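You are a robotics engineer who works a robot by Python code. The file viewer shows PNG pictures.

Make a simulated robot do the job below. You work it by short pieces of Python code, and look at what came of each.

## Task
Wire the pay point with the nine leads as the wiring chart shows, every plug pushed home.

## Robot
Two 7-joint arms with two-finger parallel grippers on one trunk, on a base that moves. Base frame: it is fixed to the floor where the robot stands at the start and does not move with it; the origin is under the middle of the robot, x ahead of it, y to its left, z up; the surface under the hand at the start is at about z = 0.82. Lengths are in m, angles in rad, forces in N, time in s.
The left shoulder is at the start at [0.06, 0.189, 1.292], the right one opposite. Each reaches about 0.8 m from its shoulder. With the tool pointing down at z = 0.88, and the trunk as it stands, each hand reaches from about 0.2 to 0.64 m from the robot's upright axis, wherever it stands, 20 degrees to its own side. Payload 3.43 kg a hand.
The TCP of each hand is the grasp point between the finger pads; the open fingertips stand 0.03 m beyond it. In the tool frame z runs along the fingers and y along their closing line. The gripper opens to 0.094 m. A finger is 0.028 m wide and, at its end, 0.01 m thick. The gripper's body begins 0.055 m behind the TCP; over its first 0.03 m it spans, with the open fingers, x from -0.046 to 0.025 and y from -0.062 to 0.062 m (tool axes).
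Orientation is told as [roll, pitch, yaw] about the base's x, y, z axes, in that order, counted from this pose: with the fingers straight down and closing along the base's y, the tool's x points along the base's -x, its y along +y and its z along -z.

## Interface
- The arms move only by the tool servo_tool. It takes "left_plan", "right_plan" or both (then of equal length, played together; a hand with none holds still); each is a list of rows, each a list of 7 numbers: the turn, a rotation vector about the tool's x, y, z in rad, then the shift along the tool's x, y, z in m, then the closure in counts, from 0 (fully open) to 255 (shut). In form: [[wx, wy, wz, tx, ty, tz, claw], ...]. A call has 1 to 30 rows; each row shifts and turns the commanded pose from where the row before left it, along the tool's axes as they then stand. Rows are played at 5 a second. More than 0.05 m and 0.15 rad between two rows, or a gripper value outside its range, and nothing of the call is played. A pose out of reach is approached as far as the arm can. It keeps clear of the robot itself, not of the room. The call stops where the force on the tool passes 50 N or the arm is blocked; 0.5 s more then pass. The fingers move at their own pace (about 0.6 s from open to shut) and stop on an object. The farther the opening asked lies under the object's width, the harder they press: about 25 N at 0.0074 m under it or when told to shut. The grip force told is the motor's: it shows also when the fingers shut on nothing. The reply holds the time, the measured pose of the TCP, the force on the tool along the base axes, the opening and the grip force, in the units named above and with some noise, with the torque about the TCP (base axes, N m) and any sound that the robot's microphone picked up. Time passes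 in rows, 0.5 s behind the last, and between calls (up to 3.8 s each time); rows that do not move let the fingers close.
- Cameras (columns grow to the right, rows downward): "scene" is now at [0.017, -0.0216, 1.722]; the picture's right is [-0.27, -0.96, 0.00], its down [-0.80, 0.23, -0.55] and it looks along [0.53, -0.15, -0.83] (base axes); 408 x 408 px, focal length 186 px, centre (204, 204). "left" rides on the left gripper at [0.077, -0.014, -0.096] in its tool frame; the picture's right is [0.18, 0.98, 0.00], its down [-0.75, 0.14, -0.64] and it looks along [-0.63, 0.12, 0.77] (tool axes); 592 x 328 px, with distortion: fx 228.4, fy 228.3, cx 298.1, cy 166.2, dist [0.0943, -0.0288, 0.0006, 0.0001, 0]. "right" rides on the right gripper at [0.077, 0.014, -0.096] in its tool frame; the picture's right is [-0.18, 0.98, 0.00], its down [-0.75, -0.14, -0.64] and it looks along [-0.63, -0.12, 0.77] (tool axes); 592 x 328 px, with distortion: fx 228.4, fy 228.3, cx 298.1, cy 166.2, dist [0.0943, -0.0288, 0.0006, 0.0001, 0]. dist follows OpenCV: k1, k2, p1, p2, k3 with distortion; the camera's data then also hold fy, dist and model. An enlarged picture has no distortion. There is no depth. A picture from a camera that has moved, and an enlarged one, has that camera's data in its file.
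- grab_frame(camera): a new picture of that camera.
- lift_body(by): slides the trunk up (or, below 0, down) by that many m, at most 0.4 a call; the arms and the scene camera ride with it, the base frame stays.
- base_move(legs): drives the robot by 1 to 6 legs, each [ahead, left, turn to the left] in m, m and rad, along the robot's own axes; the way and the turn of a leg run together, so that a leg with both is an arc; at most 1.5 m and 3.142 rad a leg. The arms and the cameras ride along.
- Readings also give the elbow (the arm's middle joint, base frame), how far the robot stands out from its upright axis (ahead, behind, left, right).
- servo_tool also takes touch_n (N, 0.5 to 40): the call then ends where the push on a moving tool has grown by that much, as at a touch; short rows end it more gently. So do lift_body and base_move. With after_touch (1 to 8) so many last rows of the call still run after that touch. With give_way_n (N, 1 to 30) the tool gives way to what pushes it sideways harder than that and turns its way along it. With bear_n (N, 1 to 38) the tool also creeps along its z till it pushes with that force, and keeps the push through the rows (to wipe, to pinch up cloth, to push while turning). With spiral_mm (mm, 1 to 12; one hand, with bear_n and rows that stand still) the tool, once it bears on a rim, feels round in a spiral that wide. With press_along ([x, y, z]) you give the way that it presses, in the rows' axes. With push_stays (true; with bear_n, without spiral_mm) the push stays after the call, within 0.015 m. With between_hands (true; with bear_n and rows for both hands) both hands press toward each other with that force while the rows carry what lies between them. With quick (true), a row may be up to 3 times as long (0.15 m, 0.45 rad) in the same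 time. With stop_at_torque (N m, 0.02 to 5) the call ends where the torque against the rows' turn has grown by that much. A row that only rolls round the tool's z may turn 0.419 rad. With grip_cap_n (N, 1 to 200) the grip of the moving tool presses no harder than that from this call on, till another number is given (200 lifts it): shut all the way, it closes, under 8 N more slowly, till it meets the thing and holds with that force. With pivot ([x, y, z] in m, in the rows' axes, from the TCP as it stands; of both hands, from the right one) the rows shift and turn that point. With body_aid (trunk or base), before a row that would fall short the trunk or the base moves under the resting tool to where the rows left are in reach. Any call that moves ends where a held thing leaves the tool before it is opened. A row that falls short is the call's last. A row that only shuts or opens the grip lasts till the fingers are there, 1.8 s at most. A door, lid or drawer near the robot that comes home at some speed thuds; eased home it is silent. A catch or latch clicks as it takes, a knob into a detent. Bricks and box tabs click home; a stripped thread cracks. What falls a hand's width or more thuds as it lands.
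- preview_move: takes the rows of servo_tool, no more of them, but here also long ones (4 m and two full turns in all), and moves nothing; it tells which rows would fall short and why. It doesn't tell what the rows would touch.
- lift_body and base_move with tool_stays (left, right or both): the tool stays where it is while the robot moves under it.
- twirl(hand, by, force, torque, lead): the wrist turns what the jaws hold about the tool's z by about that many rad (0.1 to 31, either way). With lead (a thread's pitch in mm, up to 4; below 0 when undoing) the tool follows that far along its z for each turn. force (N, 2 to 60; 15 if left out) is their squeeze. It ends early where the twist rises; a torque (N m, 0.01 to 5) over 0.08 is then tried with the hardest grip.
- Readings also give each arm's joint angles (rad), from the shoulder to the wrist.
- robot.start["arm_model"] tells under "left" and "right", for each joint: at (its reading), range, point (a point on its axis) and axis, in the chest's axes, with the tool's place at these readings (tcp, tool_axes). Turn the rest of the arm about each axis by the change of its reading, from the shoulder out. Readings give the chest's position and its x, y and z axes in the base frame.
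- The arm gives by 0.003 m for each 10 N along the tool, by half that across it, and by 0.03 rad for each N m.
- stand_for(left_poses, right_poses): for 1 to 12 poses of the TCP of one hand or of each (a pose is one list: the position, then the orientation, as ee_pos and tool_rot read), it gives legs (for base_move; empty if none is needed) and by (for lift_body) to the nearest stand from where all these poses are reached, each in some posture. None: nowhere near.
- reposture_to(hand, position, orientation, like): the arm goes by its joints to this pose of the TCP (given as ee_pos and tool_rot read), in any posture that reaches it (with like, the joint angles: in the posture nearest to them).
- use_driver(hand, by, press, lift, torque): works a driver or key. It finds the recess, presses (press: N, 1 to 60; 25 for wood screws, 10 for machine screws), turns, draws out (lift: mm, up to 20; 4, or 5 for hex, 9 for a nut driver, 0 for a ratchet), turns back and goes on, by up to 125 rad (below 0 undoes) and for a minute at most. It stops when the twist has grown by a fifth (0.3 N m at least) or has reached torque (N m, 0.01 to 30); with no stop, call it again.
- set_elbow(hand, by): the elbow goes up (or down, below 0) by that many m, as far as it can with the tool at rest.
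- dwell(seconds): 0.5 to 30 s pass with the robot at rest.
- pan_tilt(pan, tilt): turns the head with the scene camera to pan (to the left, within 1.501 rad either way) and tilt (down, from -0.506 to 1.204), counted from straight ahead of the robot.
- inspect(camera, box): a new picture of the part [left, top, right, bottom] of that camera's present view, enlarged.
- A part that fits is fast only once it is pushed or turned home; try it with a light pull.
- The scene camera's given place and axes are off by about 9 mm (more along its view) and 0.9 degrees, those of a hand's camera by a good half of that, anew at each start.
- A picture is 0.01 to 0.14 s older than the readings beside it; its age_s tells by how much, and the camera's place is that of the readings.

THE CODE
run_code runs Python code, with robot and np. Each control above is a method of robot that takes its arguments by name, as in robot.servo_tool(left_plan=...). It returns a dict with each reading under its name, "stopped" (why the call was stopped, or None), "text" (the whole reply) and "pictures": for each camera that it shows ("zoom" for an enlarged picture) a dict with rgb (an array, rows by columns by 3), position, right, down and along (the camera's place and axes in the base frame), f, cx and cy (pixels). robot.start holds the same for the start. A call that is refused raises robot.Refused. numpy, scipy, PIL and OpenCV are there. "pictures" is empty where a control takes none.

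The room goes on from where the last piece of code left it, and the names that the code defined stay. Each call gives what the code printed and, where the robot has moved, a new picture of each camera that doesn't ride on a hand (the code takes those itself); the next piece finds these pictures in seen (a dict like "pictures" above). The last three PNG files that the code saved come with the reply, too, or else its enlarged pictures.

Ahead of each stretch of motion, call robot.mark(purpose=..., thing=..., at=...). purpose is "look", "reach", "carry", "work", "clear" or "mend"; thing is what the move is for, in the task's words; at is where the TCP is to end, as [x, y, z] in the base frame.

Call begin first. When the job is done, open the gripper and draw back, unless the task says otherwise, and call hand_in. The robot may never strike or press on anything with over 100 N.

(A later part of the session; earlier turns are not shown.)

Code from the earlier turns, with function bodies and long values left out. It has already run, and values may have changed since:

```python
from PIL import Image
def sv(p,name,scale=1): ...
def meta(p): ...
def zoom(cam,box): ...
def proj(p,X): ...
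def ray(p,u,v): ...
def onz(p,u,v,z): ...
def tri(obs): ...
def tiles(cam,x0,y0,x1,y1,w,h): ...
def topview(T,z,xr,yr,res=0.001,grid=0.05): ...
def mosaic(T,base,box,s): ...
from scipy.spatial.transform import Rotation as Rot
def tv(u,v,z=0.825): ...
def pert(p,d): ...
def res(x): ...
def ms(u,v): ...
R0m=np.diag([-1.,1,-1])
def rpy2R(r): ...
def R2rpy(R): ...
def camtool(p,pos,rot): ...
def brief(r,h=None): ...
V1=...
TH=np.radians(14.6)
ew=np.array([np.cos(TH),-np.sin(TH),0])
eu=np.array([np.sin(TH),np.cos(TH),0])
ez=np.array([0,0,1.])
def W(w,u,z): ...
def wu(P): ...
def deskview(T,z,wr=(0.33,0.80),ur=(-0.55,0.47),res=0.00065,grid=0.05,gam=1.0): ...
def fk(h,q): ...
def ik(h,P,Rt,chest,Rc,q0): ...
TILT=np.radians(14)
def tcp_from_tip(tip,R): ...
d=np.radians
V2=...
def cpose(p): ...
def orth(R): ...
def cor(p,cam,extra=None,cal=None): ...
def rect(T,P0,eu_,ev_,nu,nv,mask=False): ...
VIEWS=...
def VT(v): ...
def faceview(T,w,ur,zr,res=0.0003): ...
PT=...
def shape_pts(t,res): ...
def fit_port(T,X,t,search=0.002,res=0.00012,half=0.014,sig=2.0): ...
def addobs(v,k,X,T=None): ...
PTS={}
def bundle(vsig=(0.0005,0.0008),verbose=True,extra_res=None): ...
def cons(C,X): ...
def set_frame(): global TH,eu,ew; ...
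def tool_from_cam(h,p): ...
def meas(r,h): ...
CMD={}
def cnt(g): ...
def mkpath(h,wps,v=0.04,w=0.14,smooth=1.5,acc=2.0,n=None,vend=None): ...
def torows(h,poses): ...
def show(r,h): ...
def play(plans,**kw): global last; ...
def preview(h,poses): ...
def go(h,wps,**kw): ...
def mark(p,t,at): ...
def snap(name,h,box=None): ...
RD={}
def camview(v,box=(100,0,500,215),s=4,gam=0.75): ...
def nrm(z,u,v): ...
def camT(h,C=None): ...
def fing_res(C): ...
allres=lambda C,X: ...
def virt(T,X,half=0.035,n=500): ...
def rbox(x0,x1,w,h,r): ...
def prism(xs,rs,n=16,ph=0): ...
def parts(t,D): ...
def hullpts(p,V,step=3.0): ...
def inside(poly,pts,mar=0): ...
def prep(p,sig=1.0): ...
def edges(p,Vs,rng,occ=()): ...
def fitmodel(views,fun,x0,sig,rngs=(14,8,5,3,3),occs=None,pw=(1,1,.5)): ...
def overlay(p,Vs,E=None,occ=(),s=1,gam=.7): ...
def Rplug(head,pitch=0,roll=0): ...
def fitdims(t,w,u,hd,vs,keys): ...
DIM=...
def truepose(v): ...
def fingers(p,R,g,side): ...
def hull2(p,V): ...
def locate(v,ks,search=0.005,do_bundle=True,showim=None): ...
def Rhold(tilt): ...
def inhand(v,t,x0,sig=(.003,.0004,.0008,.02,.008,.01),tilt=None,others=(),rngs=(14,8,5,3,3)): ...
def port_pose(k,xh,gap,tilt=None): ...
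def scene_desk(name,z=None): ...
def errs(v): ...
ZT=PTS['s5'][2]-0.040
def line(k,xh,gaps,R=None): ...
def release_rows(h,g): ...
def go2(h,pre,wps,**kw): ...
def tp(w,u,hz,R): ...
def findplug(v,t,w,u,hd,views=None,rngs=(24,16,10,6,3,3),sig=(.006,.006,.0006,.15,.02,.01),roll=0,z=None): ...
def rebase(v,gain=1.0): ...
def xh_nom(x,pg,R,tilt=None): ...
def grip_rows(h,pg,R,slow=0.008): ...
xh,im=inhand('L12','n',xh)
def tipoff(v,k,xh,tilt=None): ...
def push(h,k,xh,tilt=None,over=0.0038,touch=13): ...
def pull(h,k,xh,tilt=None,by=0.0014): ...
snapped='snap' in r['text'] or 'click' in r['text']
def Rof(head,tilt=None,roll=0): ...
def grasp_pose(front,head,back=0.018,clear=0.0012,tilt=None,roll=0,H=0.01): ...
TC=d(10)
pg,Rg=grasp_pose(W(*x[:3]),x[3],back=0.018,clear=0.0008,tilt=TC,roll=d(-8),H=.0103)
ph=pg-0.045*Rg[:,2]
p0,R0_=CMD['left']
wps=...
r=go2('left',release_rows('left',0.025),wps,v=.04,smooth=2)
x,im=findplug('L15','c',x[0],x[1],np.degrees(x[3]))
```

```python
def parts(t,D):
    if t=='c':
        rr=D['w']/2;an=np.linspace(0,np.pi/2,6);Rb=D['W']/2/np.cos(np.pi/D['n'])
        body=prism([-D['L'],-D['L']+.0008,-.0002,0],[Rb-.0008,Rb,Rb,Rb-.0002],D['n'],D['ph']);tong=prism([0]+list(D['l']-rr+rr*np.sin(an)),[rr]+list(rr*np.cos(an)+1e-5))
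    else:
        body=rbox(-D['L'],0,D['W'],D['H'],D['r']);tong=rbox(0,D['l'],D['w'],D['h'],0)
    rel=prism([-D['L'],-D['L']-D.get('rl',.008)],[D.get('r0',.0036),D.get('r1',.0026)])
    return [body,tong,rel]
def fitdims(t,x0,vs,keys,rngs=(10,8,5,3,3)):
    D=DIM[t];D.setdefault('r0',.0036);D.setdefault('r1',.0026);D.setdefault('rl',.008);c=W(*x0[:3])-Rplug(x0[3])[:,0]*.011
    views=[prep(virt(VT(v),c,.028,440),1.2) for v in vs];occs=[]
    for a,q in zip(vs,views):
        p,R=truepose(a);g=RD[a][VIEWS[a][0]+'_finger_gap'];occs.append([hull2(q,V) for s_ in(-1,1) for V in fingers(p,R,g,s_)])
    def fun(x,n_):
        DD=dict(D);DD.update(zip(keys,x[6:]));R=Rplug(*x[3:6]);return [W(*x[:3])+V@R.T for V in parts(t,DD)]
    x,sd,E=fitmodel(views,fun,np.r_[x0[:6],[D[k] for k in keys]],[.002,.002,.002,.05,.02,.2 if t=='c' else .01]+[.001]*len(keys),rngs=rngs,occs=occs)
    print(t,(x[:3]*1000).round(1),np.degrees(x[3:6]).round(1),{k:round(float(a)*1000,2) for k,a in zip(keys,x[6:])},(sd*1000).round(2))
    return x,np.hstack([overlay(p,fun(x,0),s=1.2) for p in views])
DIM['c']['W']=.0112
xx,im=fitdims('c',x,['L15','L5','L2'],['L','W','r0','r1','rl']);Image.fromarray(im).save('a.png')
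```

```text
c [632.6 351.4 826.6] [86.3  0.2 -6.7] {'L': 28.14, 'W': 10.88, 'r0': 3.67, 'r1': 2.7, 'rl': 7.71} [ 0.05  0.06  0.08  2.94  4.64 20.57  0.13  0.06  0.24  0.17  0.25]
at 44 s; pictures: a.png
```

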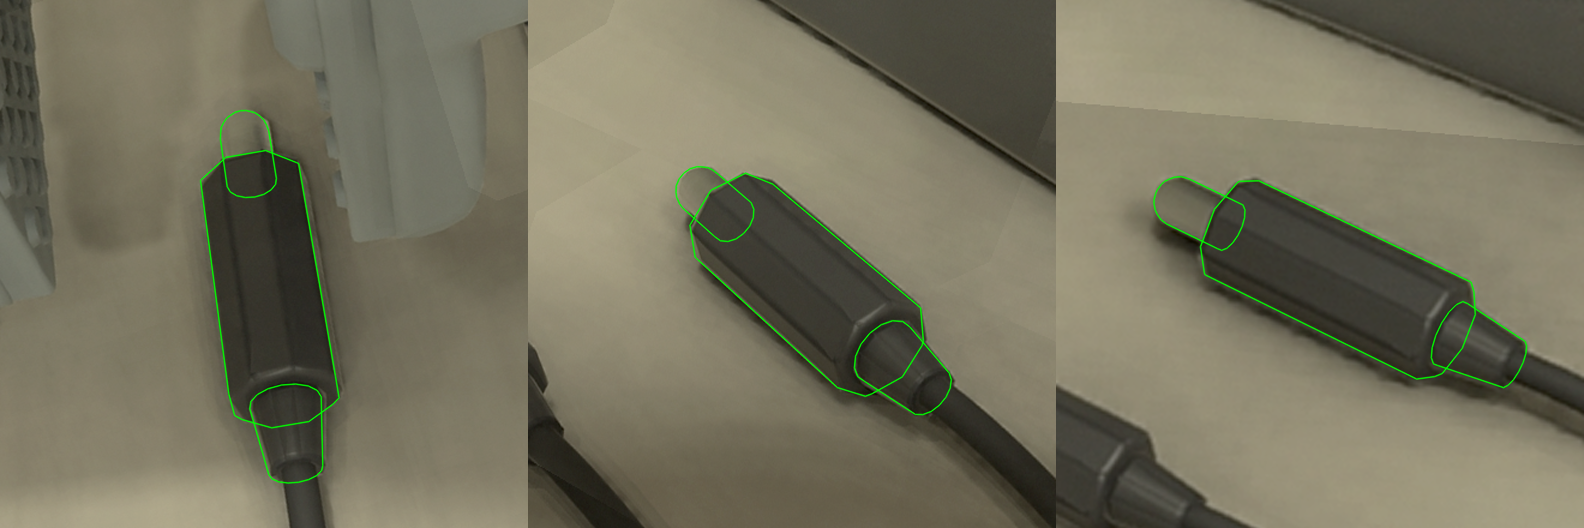

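```python
DIM['c'].update(L=.028,W=.011,H=.011,r0=.0037,r1=.0027,rl=.0078);ZT=PTS['s5'][2]-0.0407;print(ZT)
rebase('L15',0.3)
x=xx[:6];pg,Rg=grasp_pose(W(*x[:3]),x[3],back=0.018,clear=0.0008,tilt=TC,roll=d(-9),H=.011);xh=xh_nom(x,pg,Rg,TC);print(xh)
mark('reach','black lead for the 12 V line, far plug',pg)
ps=grip_rows('left',pg,Rg)
r=play({'left':ps[:-1]},touch_n=6)
assert not r['stopped']
r=play({'left':ps[-1:]})
snap('L16','left');vis=locate('L16',['bnet','r12']);errs('L16')
xh1,im=inhand('L16','c',xh,sig=(.002,.0004,.0008,.02,.008,.1),tilt=TC);Image.fromarray(im).save('a.png')
```

```text
0.8216432459137349
true-cmd [-1.46  0.71 -0.37] [-4.7  3.8  0.4]
[ 0.018       0.         -0.00048089  0.          0.          0.        ]
t=47.1 left stop=None tip(wuz)=[629.  332.7 826.8] err=[-2.3 -0.8 -0.2] roterr=[2. 4. 2.] F(wuz)=[ 0.2 -0.5  0. ] M=[-0.01 -0.01 -0.02] gap=0.0219 grip=0.0 q=[ 0.29  0.94  0.31  1.31 -0.31  0.39  1.55]
   >> left joints allow a turn about the tool's z of: [4.538, -1.396]
t=47.7 left stop=None tip(wuz)=[629.7 332.5 826.9] err=[-1.9 -0.8 -0.1] roterr=[-6. -4.  2.] F(wuz)=[-0.4  0.2 -0.2] M=[ 0.05  0.01 -0.01] gap=0.0107 grip=25.2 q=[ 0.29  0.94  0.32  1.31 -0.31  0.38  1.54]
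   >> left joints allow a turn about the tool's z of: [4.538, -1.396]
bnet [ 0.    3.5  -2.04] 0.25 -0.16 1.0 ok
r12 [ 0.    1.87 -2.54] 0.33 0.07 1.0 ok
extra [-1.04 -0.62  0.03  0.16 -0.24  0.09]
true-cmd [-1.72 -0.53 -0.06] [-4.2 -2.5  2.6]
inhand [ 1.918e+01  2.000e-02 -1.900e-01 -2.700e+00  4.530e+00 -6.158e+01] +- [ 0.57  0.11  0.56 14.1   3.41 41.32] front [631.  352.  826.7]
at 48 s; pictures: scene, a.png
```

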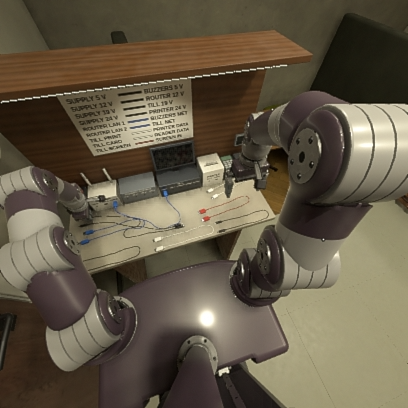

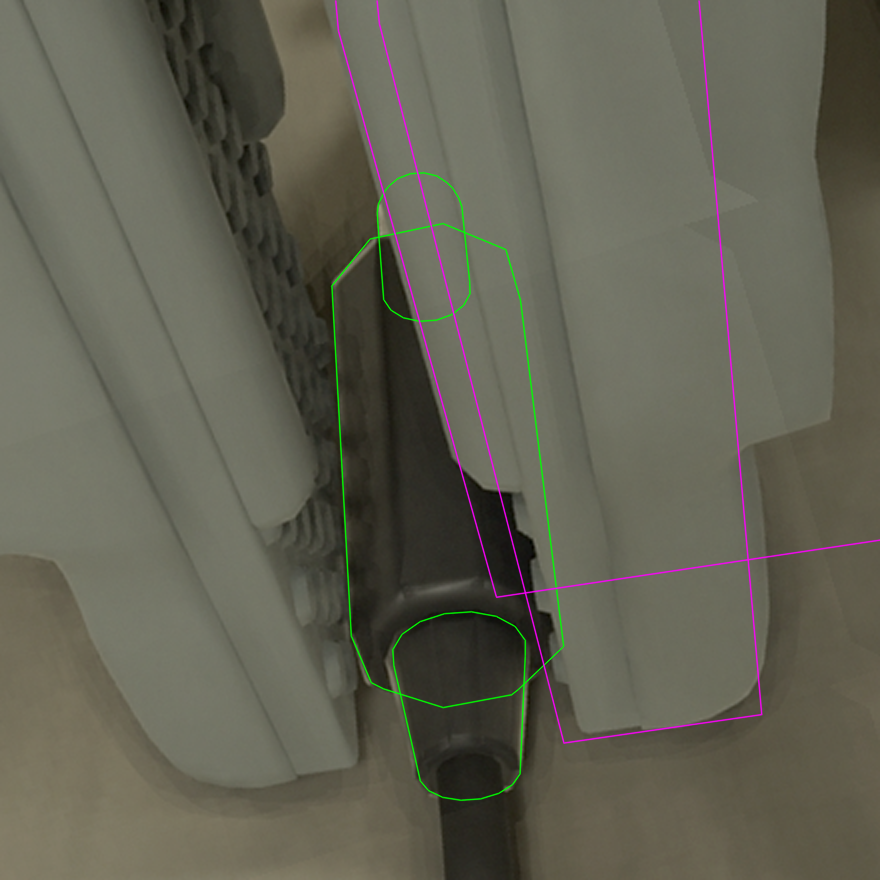

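```python
def portsnear(k,n=0.19):
    return [a for a in PT if a not in DONE and 0.05<abs((PTS[a]-PTS[k])@eu)<n]
DONE={'lan2','tnet'}
CTR=[16]
def look(h,ks=None,box=None):
    CTR[0]+=1;v=h[0].upper()+str(CTR[0]);snap(v,h,box)
    if ks: locate(v,ks)
    errs(v);return v
def approach_wps(k,xh,tilt,gap=0.009):
    P,Rp=port_pose(k,xh,gap,tilt);return P,Rp
rebase('L16',0.5)
xh=np.array([.0190,0,-.0002,0,0,0])
P,Rp=port_pose('r12',xh,0.009,TC)
mark('carry','black lead to ROUTER 12 V',P)
r=go('left',[(pg+ez*0.028-ew*0.015,Rg,None,0.02),(P-ew*0.016+eu*0.004+ez*0.003,Rof(d(4),TC),None,0.025),(P-ew*0.008,Rp,None,0.01),(P,Rp,None,0.006)],smooth=2)
v=look('left',['b5','bnet','lan1','s5','s12'])
xh1,im=inhand(v,'c',xh,sig=(.001,.0004,.0006,.02,.008,.1),tilt=TC);Image.fromarray(im).save('b.png');Image.fromarray(camview(v)).save('a.png');e=tipoff(v,'r12',xh1,TC)
```

```text
true-cmd [-1.72 -0.53 -0.06] [-4.2 -2.5  2.6]
t=51.3 left stop=None tip(wuz)=[621.1 282.4 862.9] err=[ 0.  -0.6  0.5] roterr=[2. 4. 1.] F(wuz)=[-0.6 -0.2 -0.2] M=[ 0.01 -0.02  0.01] gap=0.0107 grip=25.2 q=[ 0.26  0.83  0.27  1.45  0.09  0.42 -0.31]
   >> left joints allow a turn about the tool's z of: [2.618, -3.316]
b5 [ 0.   -1.12 -0.98] 0.4 -0.1 1.0 ok
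bnet [ 0.   -0.89 -0.96] 0.29 -0.4 0.96 ok
lan1 [ 0.   -0.71 -0.9 ] 0.39 -0.34 1.0 ok
s5 [-0.   -0.6  -1.04] 0.39 -0.09 1.0 ok
s12 [ 0.   -0.41 -1.1 ] 0.18 -0.2 0.52 skip
extra [ 0.62  0.76 -0.81 -0.24  0.41 -0.17]
true-cmd [ 0.21 -0.54 -0.06] [1.6 3.5 0.9]
inhand [ 18.99   0.06  -0.26   0.45   4.67 -32.78] +- [ 0.45  0.12  0.43 12.33  3.77 41.6 ] front [640.3 282.5 862. ]
plug tip - port (mm) [-8.9  -0.28 -0.21] angles [-1.79  0.22  0.32]
at 51 s; pictures: scene, b.png, a.png
```

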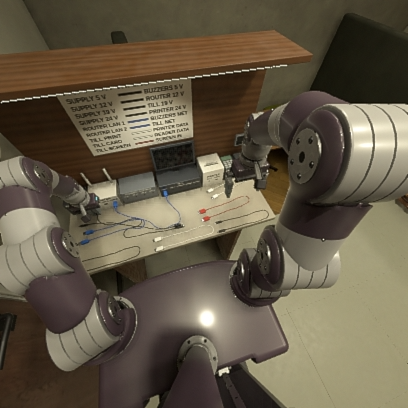

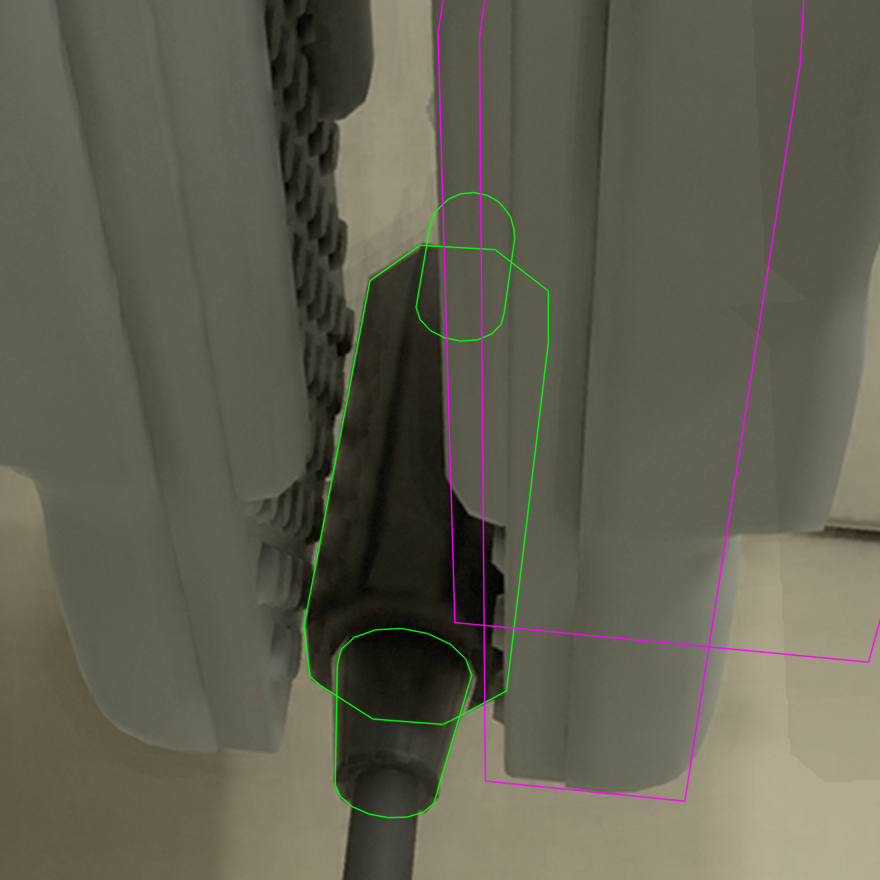

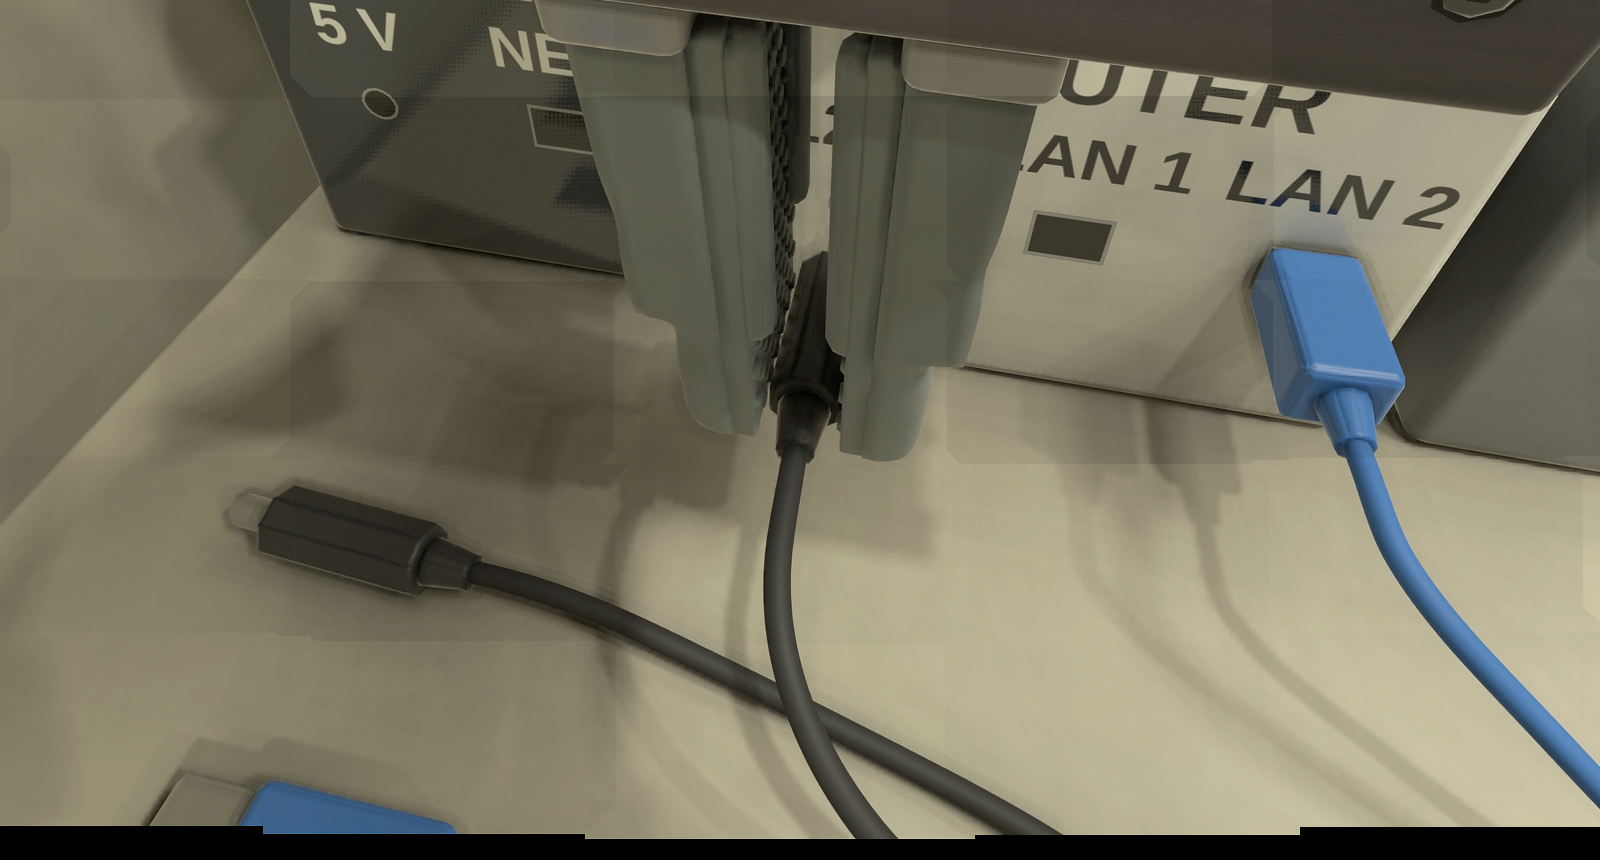

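```python
def push(h,k,xh,tilt=None,over=0.0038,touch=13,start=0.009):
    l_=DIM[PT[k]]['l'];gs=list(np.arange(start-.003,.0015,-.0025))+[.0012,0,-.0015]+list(np.arange(-.0035,-l_+.0005,-.002))+list(-l_-np.arange(0,over+1e-4,.00125))
    ps=[(*port_pose(k,xh,g,tilt),255) for g in gs]
    return play({h:ps},touch_n=touch)
def heard(r): return any(s_ in r['text'] for s_ in('snap','click'))
rebase(v,0.5);xh=xh1.copy();xh[3:]*=[.5,.5,0]
mark('work','black plug into ROUTER 12 V',port_pose('r12',xh,-0.0095,TC)[0])
r=push('left','r12',xh,TC)
v=look('left',['b5','lan1','s5']);e=tipoff(v,'r12',xh,TC);Image.fromarray(camview(v)).save('a.png')
```

```text
true-cmd [ 0.21 -0.54 -0.06] [1.6 3.5 0.9]
t=54.1 left stop=None tip(wuz)=[638.7 283.1 861.8] err=[-4.5  0.1 -0.6] roterr=[6. 8. 4.] F(wuz)=[-7.5 -0.2  0.2] M=[ 0.01  0.26 -0.03] gap=0.0107 grip=25.1 q=[ 0.26  0.9   0.23  1.36  0.07  0.48 -0.28]
   >> left joints allow a turn about the tool's z of: [2.618, -3.316] | heard: snap
b5 [-0.    0.96 -0.5 ] 0.39 -0.07 1.0 ok
lan1 [ 0.    0.33 -0.5 ] 0.39 -0.3 1.0 ok
s5 [-0.    0.14 -0.42] 0.35 -0.07 1.0 ok
extra [-0.42  0.21  0.17 -0.02 -0.46  0.18]
true-cmd [-3.92 -0.31 -0.53] [4.3 8.8 4.9]
plug tip - port (mm) [ 9.09 -0.07 -0.83] angles [0.24 0.51 0.28]
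at 54 s; pictures: scene, a.png
```

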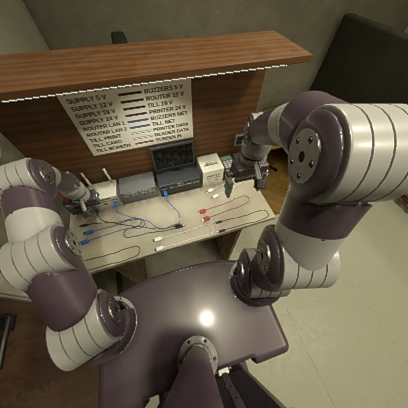

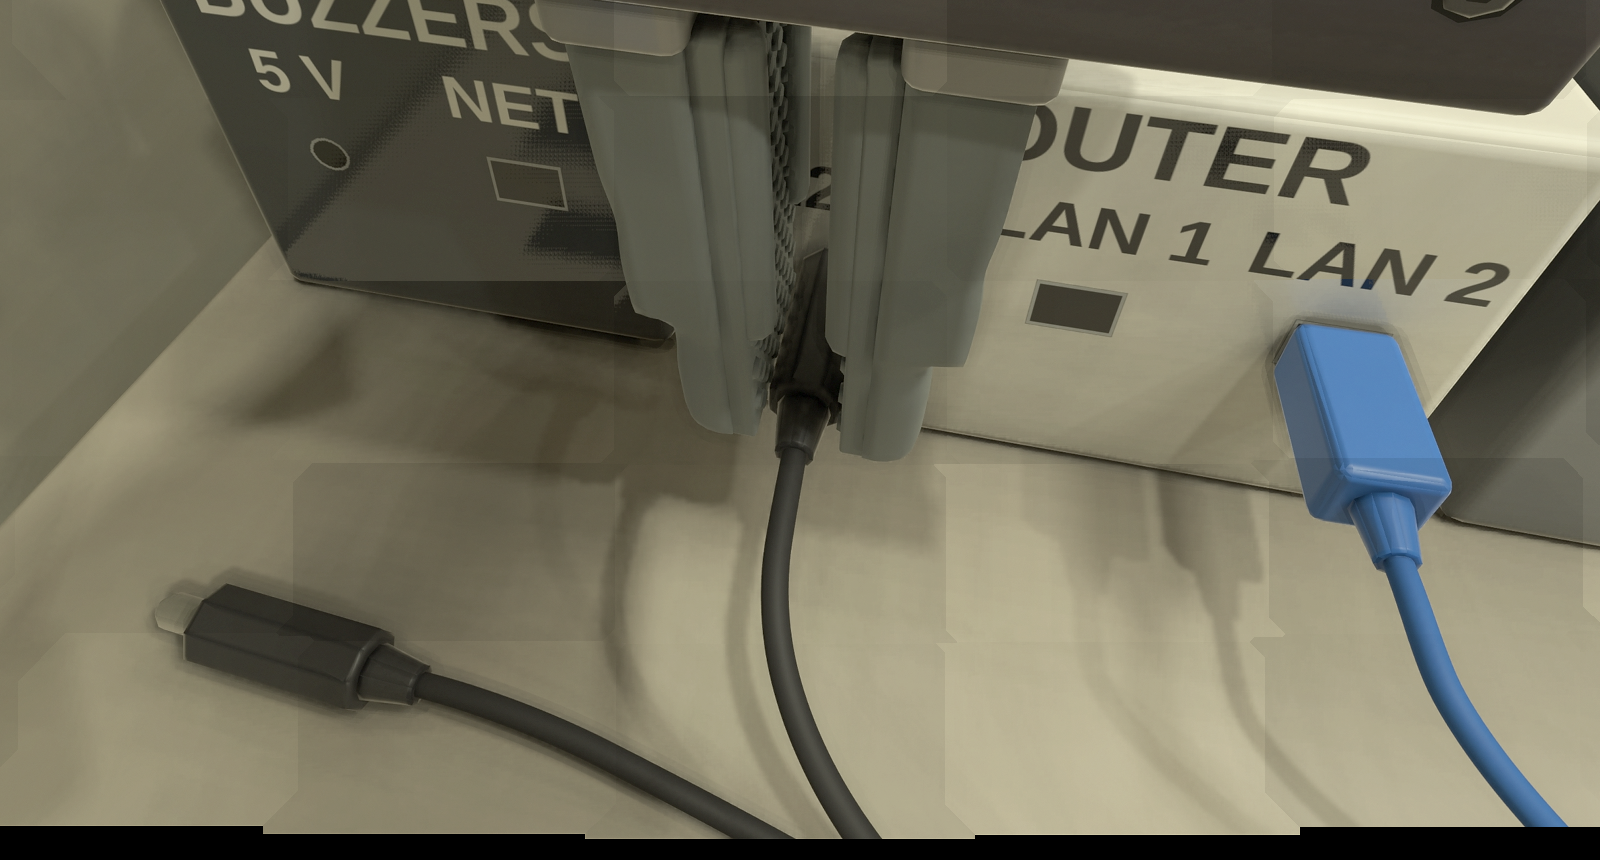

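```python
x,im=findplug(v,'c',.597,.371,88,sig=(.006,.006,.0006,.15,.02,.2));Image.fromarray(im).save('c.png')
r=pull('left','r12',xh,TC,by=0.001);DONE.add('r12')
def leave_to(h,x,tilt,gap,hgt=0.045,roll=0,rel=0.025,via=(),H=.011,thing=''):
    pg,Rg=grasp_pose(W(*x[:3]),x[3],back=0.018,clear=0.001,tilt=tilt,roll=roll,H=H);ph=pg-hgt*Rg[:,2]
    p0,R0_=CMD[h];mark('reach',thing,ph)
    wps=[(p0+ez*0.03-ew*0.012,R0_,None,0.02)]+list(via)+[(ph+ez*0.012,Rg,cnt(gap)),(ph,Rg,cnt(gap),0.015)]
    return go2(h,release_rows(h,rel),wps,v=.04,smooth=2)
assert abs(x[0]-.597)<.01 and abs(x[1]-.371)<.01 and (np.array(r['left_ft_force'])@ew)>0.3
r=leave_to('left',x,TC,0.022,rel=0.021,thing='black lead for the 12 V line, second plug')
v=look('left',['b5','bnet']);Image.fromarray(camview(v,(0,0,592,215),2.7)).save('a.png')
x,im=findplug(v,'c',x[0],x[1],np.degrees(x[3]),sig=(.006,.006,.0006,.15,.02,.2));Image.fromarray(im).save('c.png')
Image.fromarray(scene_desk('S19')).save('b.png')
```

```text
plug [596.8 368.6 827. ] [ 86.4   0.1 -12. ] +- [0.16 0.34 0.46] [0.3 0.8 1.1] height over desk 5.4
t=54.9 left stop=None tip(wuz)=[638.9 283.2 861.6] err=[ 0.1  0.1 -0.9] roterr=[ 3. -5.  5.] F(wuz)=[ 1.   1.6 -2.7] M=[0.07 0.07 0.03] gap=0.0107 grip=25.2 q=[ 0.26  0.88  0.24  1.38  0.08  0.46 -0.29]
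   >> left joints allow a turn about the tool's z of: [2.618, -3.316]
mean force None
rows 17
t=58.9 left stop=None tip(wuz)=[593.5 342.9 869.1] err=[-1.5  0.  -0.3] roterr=[1. 3. 2.] F(wuz)=[-0.1 -0.4 -0.6] M=[-0.    0.02  0.02] gap=0.0216 grip=0.1 q=[ 0.3   0.88  0.21  1.41 -0.3   0.6   1.49]
   >> left joints allow a turn about the tool's z of: [4.363, -1.396]
b5 [ 0.   -0.33  0.35] 0.29 -0.1 1.0 ok
bnet [ 0.   -0.06  0.37] 0.33 -0.39 1.0 ok
extra [ 0.28 -0.03 -0.31 -0.06  0.05 -0.02]
true-cmd [-0.5  -0.   -0.23] [3.2 2.2 3.3]
plug [597.6 368.9 826.8] [ 86.7   0.4 -11.1] +- [0.06 0.41 0.49] [0.2 0.8 2.3] height over desk 5.1
at 59 s; pictures: scene, a.png, c.png, b.png
```

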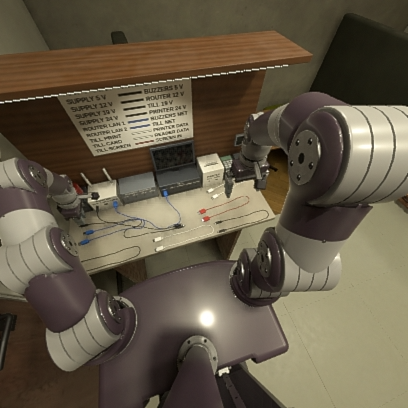

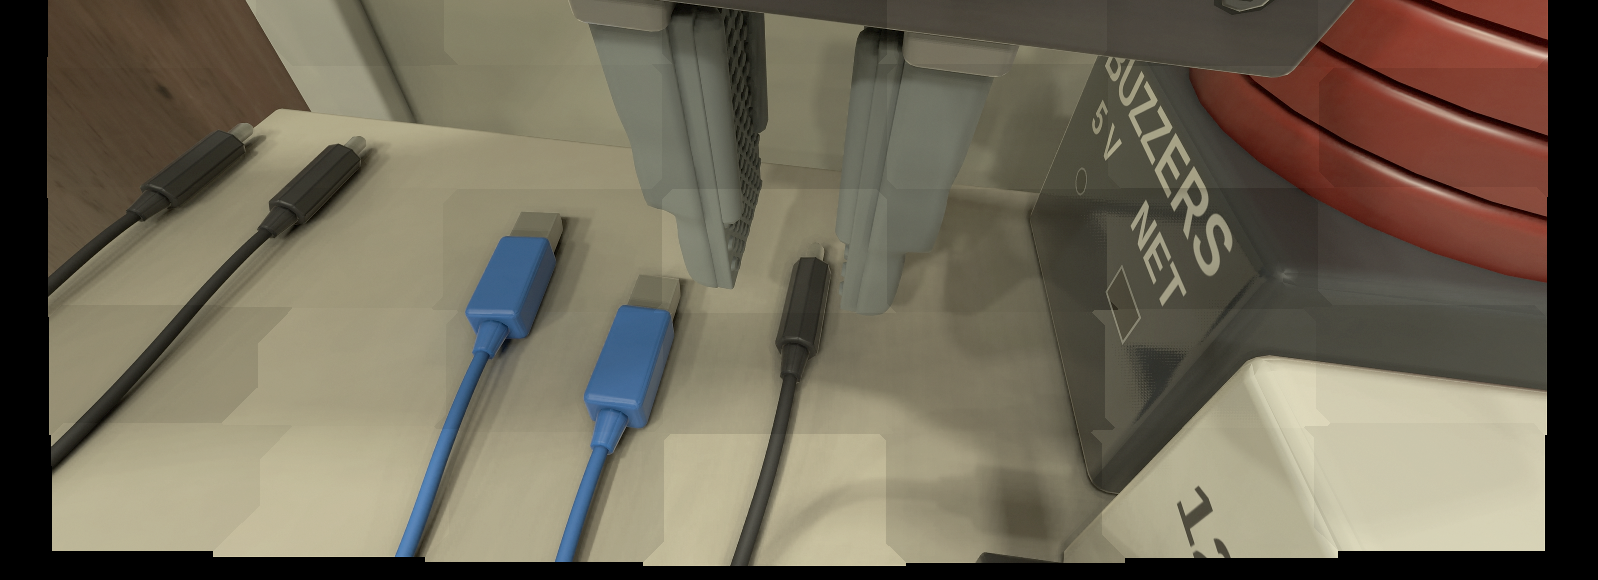

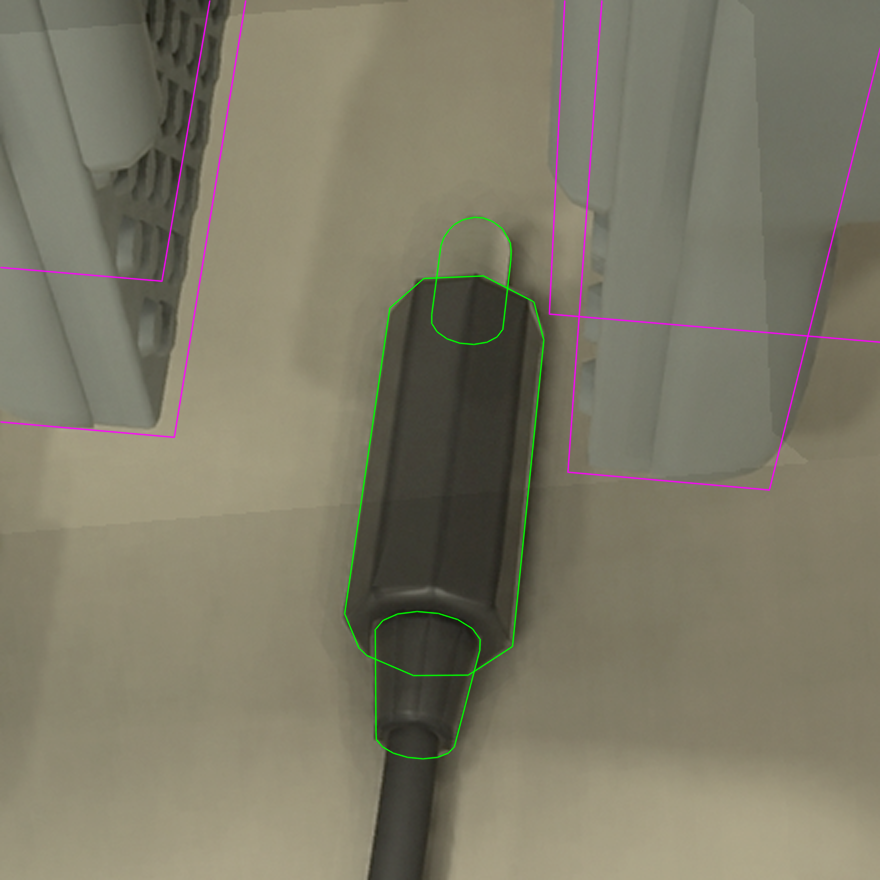

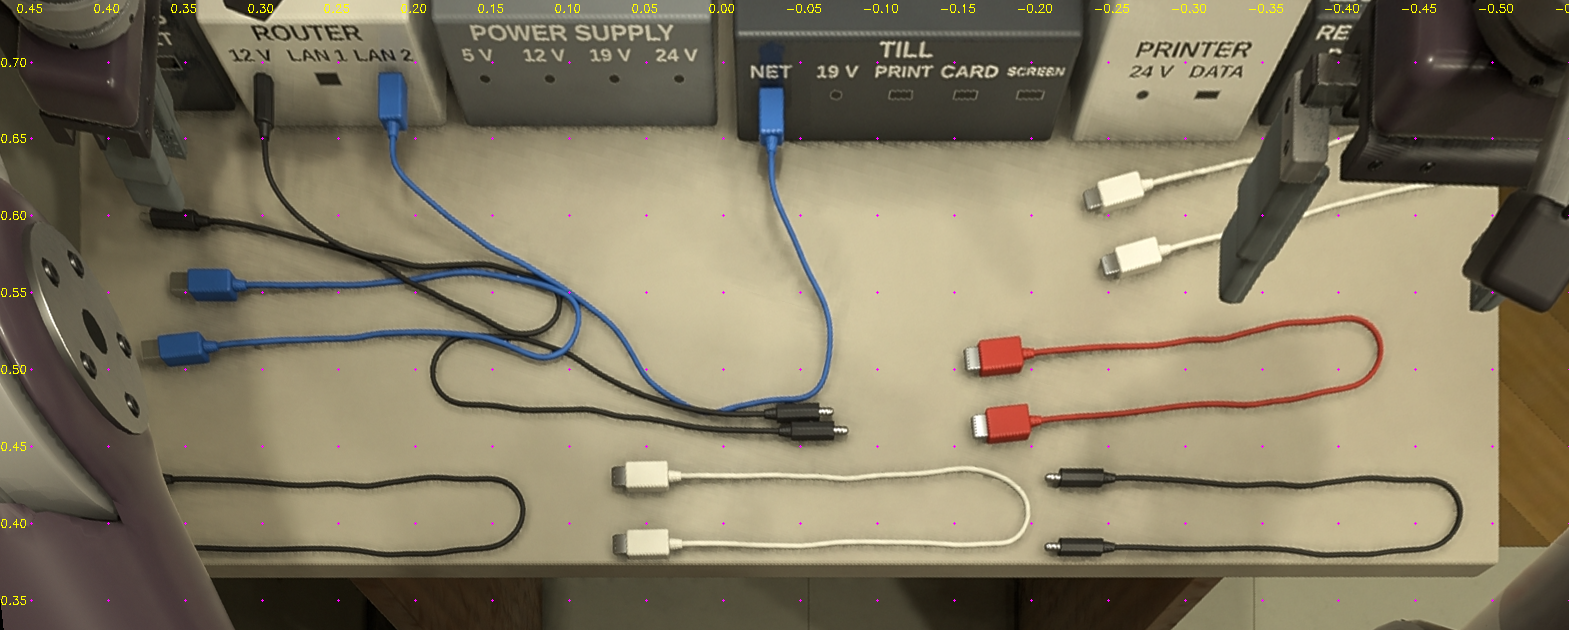

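```python
def grab(h,x,t,tilt,thing,roll=0,back=0.0185,clear=0.0009,guard=False):
    pg,Rg=grasp_pose(W(*x[:3]),x[3],back=back,clear=clear,tilt=tilt,roll=roll,H=DIM[t]['H']);xh=xh_nom(x,pg,Rg,tilt)
    mark('reach',thing,pg);ps=grip_rows(h,pg,Rg)
    if guard:
        r=play({h:ps[:-1]},touch_n=6);assert not r['stopped'];r=play({h:ps[-1:]})
    else: r=play({h:ps})
    assert not r['stopped'] and abs(r[h+'_finger_gap']-DIM[t]['W']+0.0005)<0.002,'grip width'
    return pg,Rg,xh
def carry(h,k,xh,tilt,via,thing,v=.03):
    P,Rp=port_pose(k,xh,0.009,tilt);mark('carry',thing,P)
    return go(h,list(via)+[(P-ew*0.016+ez*0.004,Rp,None,0.022),(P-ew*0.008,Rp,None,0.01),(P,Rp,None,0.006)],smooth=2,v=v)
rebase(v,0.4)
pg,Rg,xh=grab('left',x,'c',TC,'black lead for the 12 V line, second plug');print(xh)
R1_=Rof(d(95),TC);R2_=Rof(d(60),TC);R3_=Rof(d(12),TC)
r=carry('left','s12',xh,TC,[(pg+ez*0.022-ew*0.006,Rg,None,0.02),(tp(0.55,0.335,0.045,R1_),R1_,None),(tp(0.535,0.24,0.10,R2_),R2_,None),(tp(0.565,0.125,0.085,R3_),R3_,None)],'black lead to SUPPLY 12 V')
v=look('left',['lan1','s5','s19','s24','t19'])
xh1,im=inhand(v,'c',xh,sig=(.0015,.0004,.0007,.02,.008,.1),tilt=TC);Image.fromarray(im).save('b.png');Image.fromarray(camview(v,(0,0,592,215),2.7)).save('a.png');e=tipoff(v,'s12',xh1,TC)
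Image.fromarray(scene_desk('S20')).save('c.png')
```

```text
true-cmd [-0.5  -0.   -0.23] [3.2 2.2 3.3]
t=60.9 left stop=None tip(wuz)=[596.  350.1 823. ] err=[-0.6 -0.4 -2. ] roterr=[ 1. -2.  3.] F(wuz)=[ 0.2 -0.4  0.1] M=[ 0.01 -0.03 -0.01] gap=0.0106 grip=25.0 q=[ 0.32  0.99  0.23  1.34 -0.32  0.54  1.5 ]
   >> left joints allow a turn about the tool's z of: [4.538, -1.396]
[0.0185     0.         0.00181824 0.         0.         0.        ]
t=65.3 left stop=None tip(wuz)=[620.3 105.9 861.5] err=[-1.6  0.   1.1] roterr=[-1. -2.  3.] F(wuz)=[ 0.2  0.1 -0.1] M=[-0.    0.02 -0.04] gap=0.0106 grip=24.8 q=[-0.13  0.86  0.2   1.53 -0.07  0.37  0.22]
   >> left joints allow a turn about the tool's z of: [3.142, -2.618]
lan1 [-0.    1.03 -1.32] 0.37 -0.28 1.0 ok
s5 [0.   4.71 0.12] 0.04 -0.09 0.96 skip
s19 [ 0.   -0.12 -1.36] 0.45 -0.08 1.0 ok
s24 [ 0.   -0.35 -1.39] 0.39 -0.06 1.0 ok
t19 [-0.    4.81 -3.73] 0.19 -2.63 0.5 skip
extra [-0.2   0.91  0.16 -0.21 -0.13 -0.17]
true-cmd [-0.07 -0.28  0.47] [-2.2 -1.4  3.1]
inhand [ 18.5   -0.13   1.58   3.87  -2.09 -64.  ] +- [ 0.53  0.13  0.5  13.83  4.   54.56] front [640.3 105.5 862.4]
plug tip - port (mm) [-9.   -0.4   0.27] angles [-3.79  0.14  0.06]
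at 65 s; pictures: scene, b.png, a.png, c.png
```

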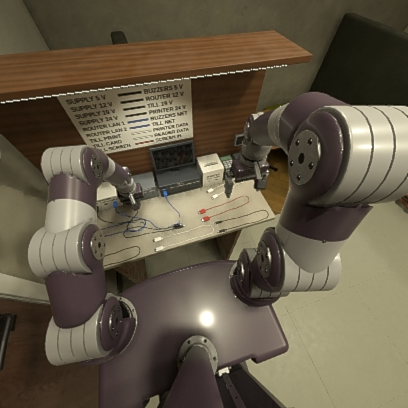

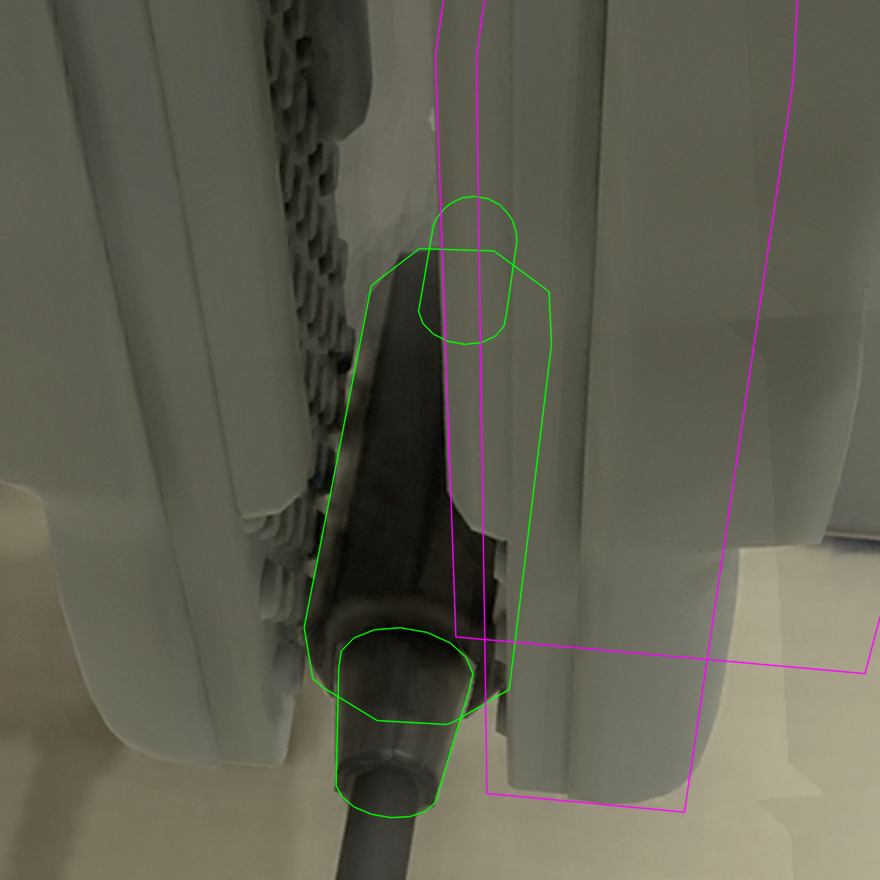

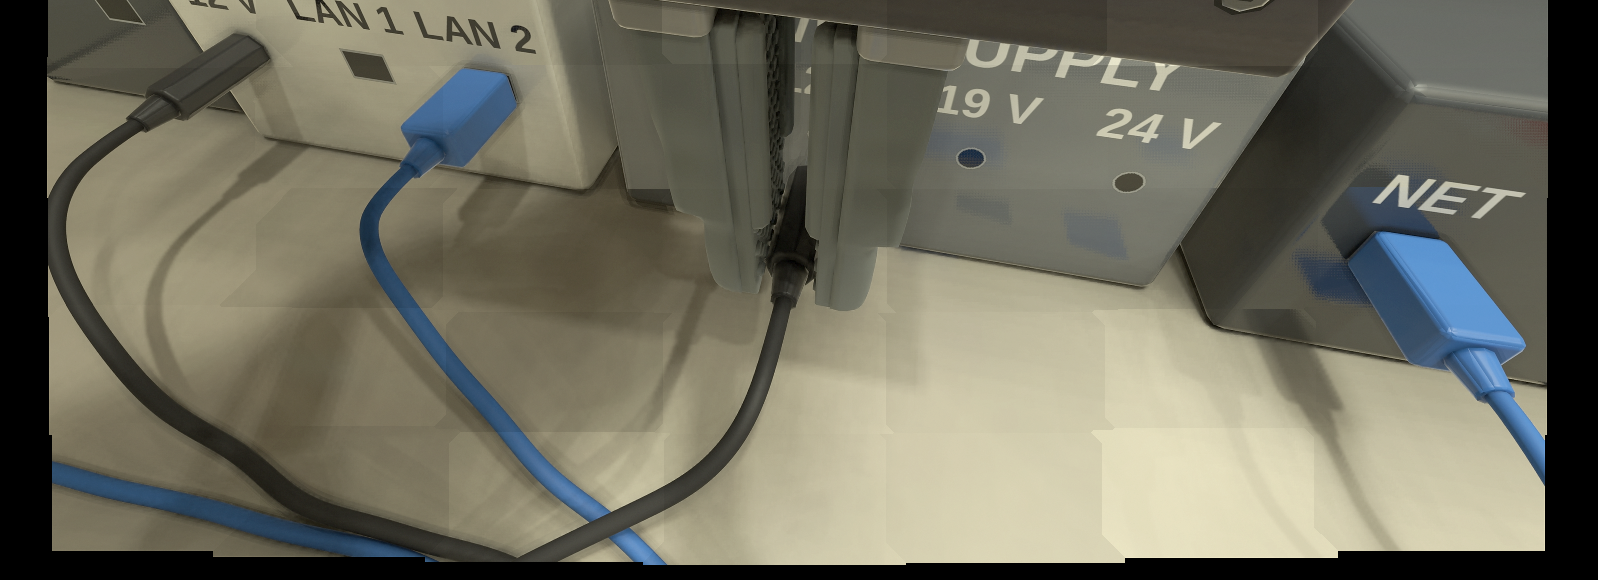

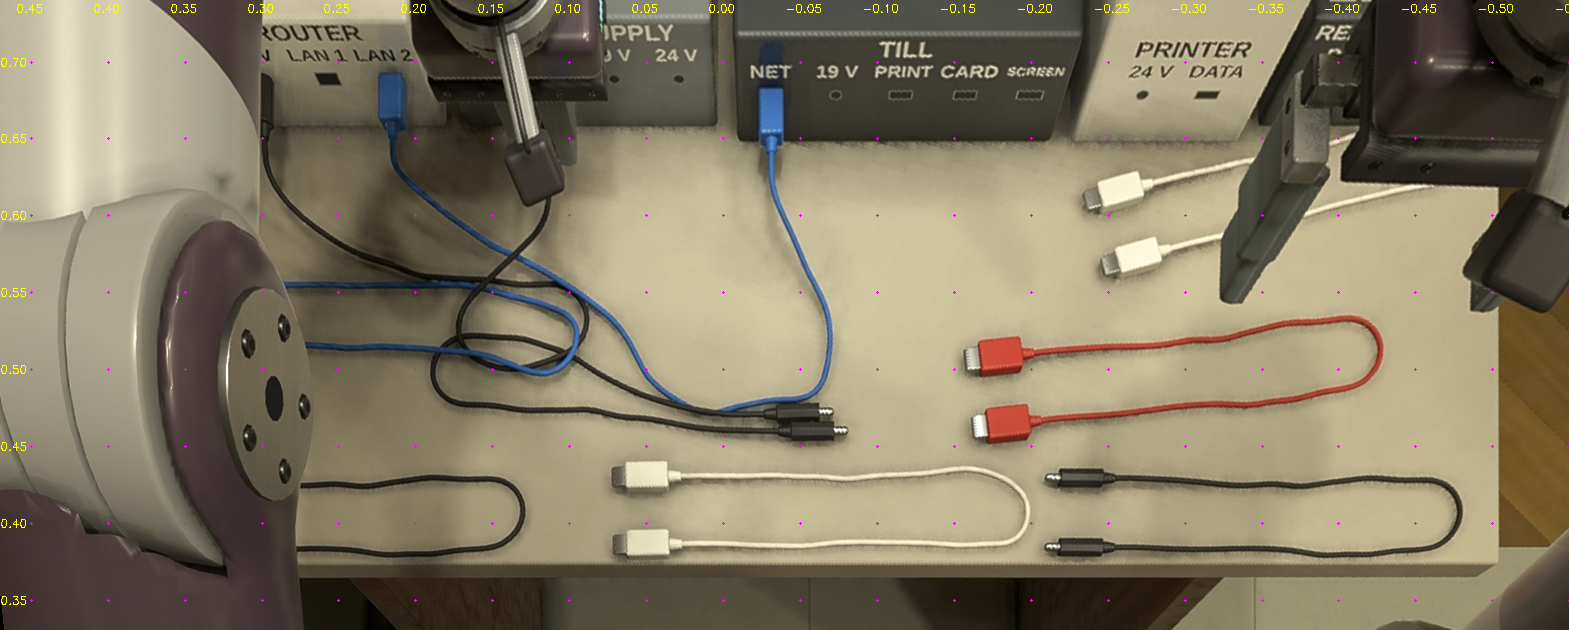

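```python
def seat(h,k,v,xh1,tilt,thing,ks,gain=0.5,by=0.0012):
    rebase(v,gain);xh=xh1.copy();xh[3:]*=[.5,.5,0 if PT[k]=='c' else .3]
    mark('work',thing,port_pose(k,xh,-DIM[PT[k]]['l'],tilt)[0])
    r=push(h,k,xh,tilt);ok=heard(r)
    v=look(h,ks);e=tipoff(v,k,xh,tilt)
    if ok and not r['stopped']:
        r=pull(h,k,xh,tilt,by=by);DONE.add(k)
    Image.fromarray(camview(v)).save('a.png')
    return ok,xh,v
ok,xh,v=seat('left','s12',v,xh1,TC,'black plug into SUPPLY 12 V',['lan1','s19','s24'])
```

```text
true-cmd [-0.07 -0.28  0.47] [-2.2 -1.4  3.1]
t=68.1 left stop=None tip(wuz)=[640.6 106.  861. ] err=[-3.1 -0.3  0.6] roterr=[8. 9. 6.] F(wuz)=[-7.9  1.4  0.2] M=[0.05 0.22 0.05] gap=0.0106 grip=24.9 q=[-0.12  0.92  0.17  1.44 -0.08  0.45  0.23]
   >> left joints allow a turn about the tool's z of: [3.142, -2.793] | heard: snap
lan1 [ 0.   -1.61  0.84] 0.35 -0.4 1.0 ok
s19 [-0.    0.29  0.97] 0.38 -0.13 1.0 ok
s24 [0.   0.83 0.99] 0.38 -0.12 1.0 ok
extra [ 0.19 -0.5  -1.03  0.11 -0.05  0.33]
true-cmd [-3.45 -0.59  0.21] [8.5 9.6 5.8]
plug tip - port (mm) [ 9.48 -0.15 -0.08] angles [0.49 0.55 0.33]
t=68.8 left stop=None tip(wuz)=[640.9 106.1 860.8] err=[ 1.7 -0.3  0.3] roterr=[10. -3.  4.] F(wuz)=[-0.7  2.1 -1.4] M=[0.04 0.04 0.04] gap=0.0106 grip=24.7 q=[-0.13  0.91  0.18  1.45 -0.09  0.43  0.24]
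   >> left joints allow a turn about the tool's z of: [3.142, -2.793]
mean force None
at 69 s; pictures: scene, a.png
```

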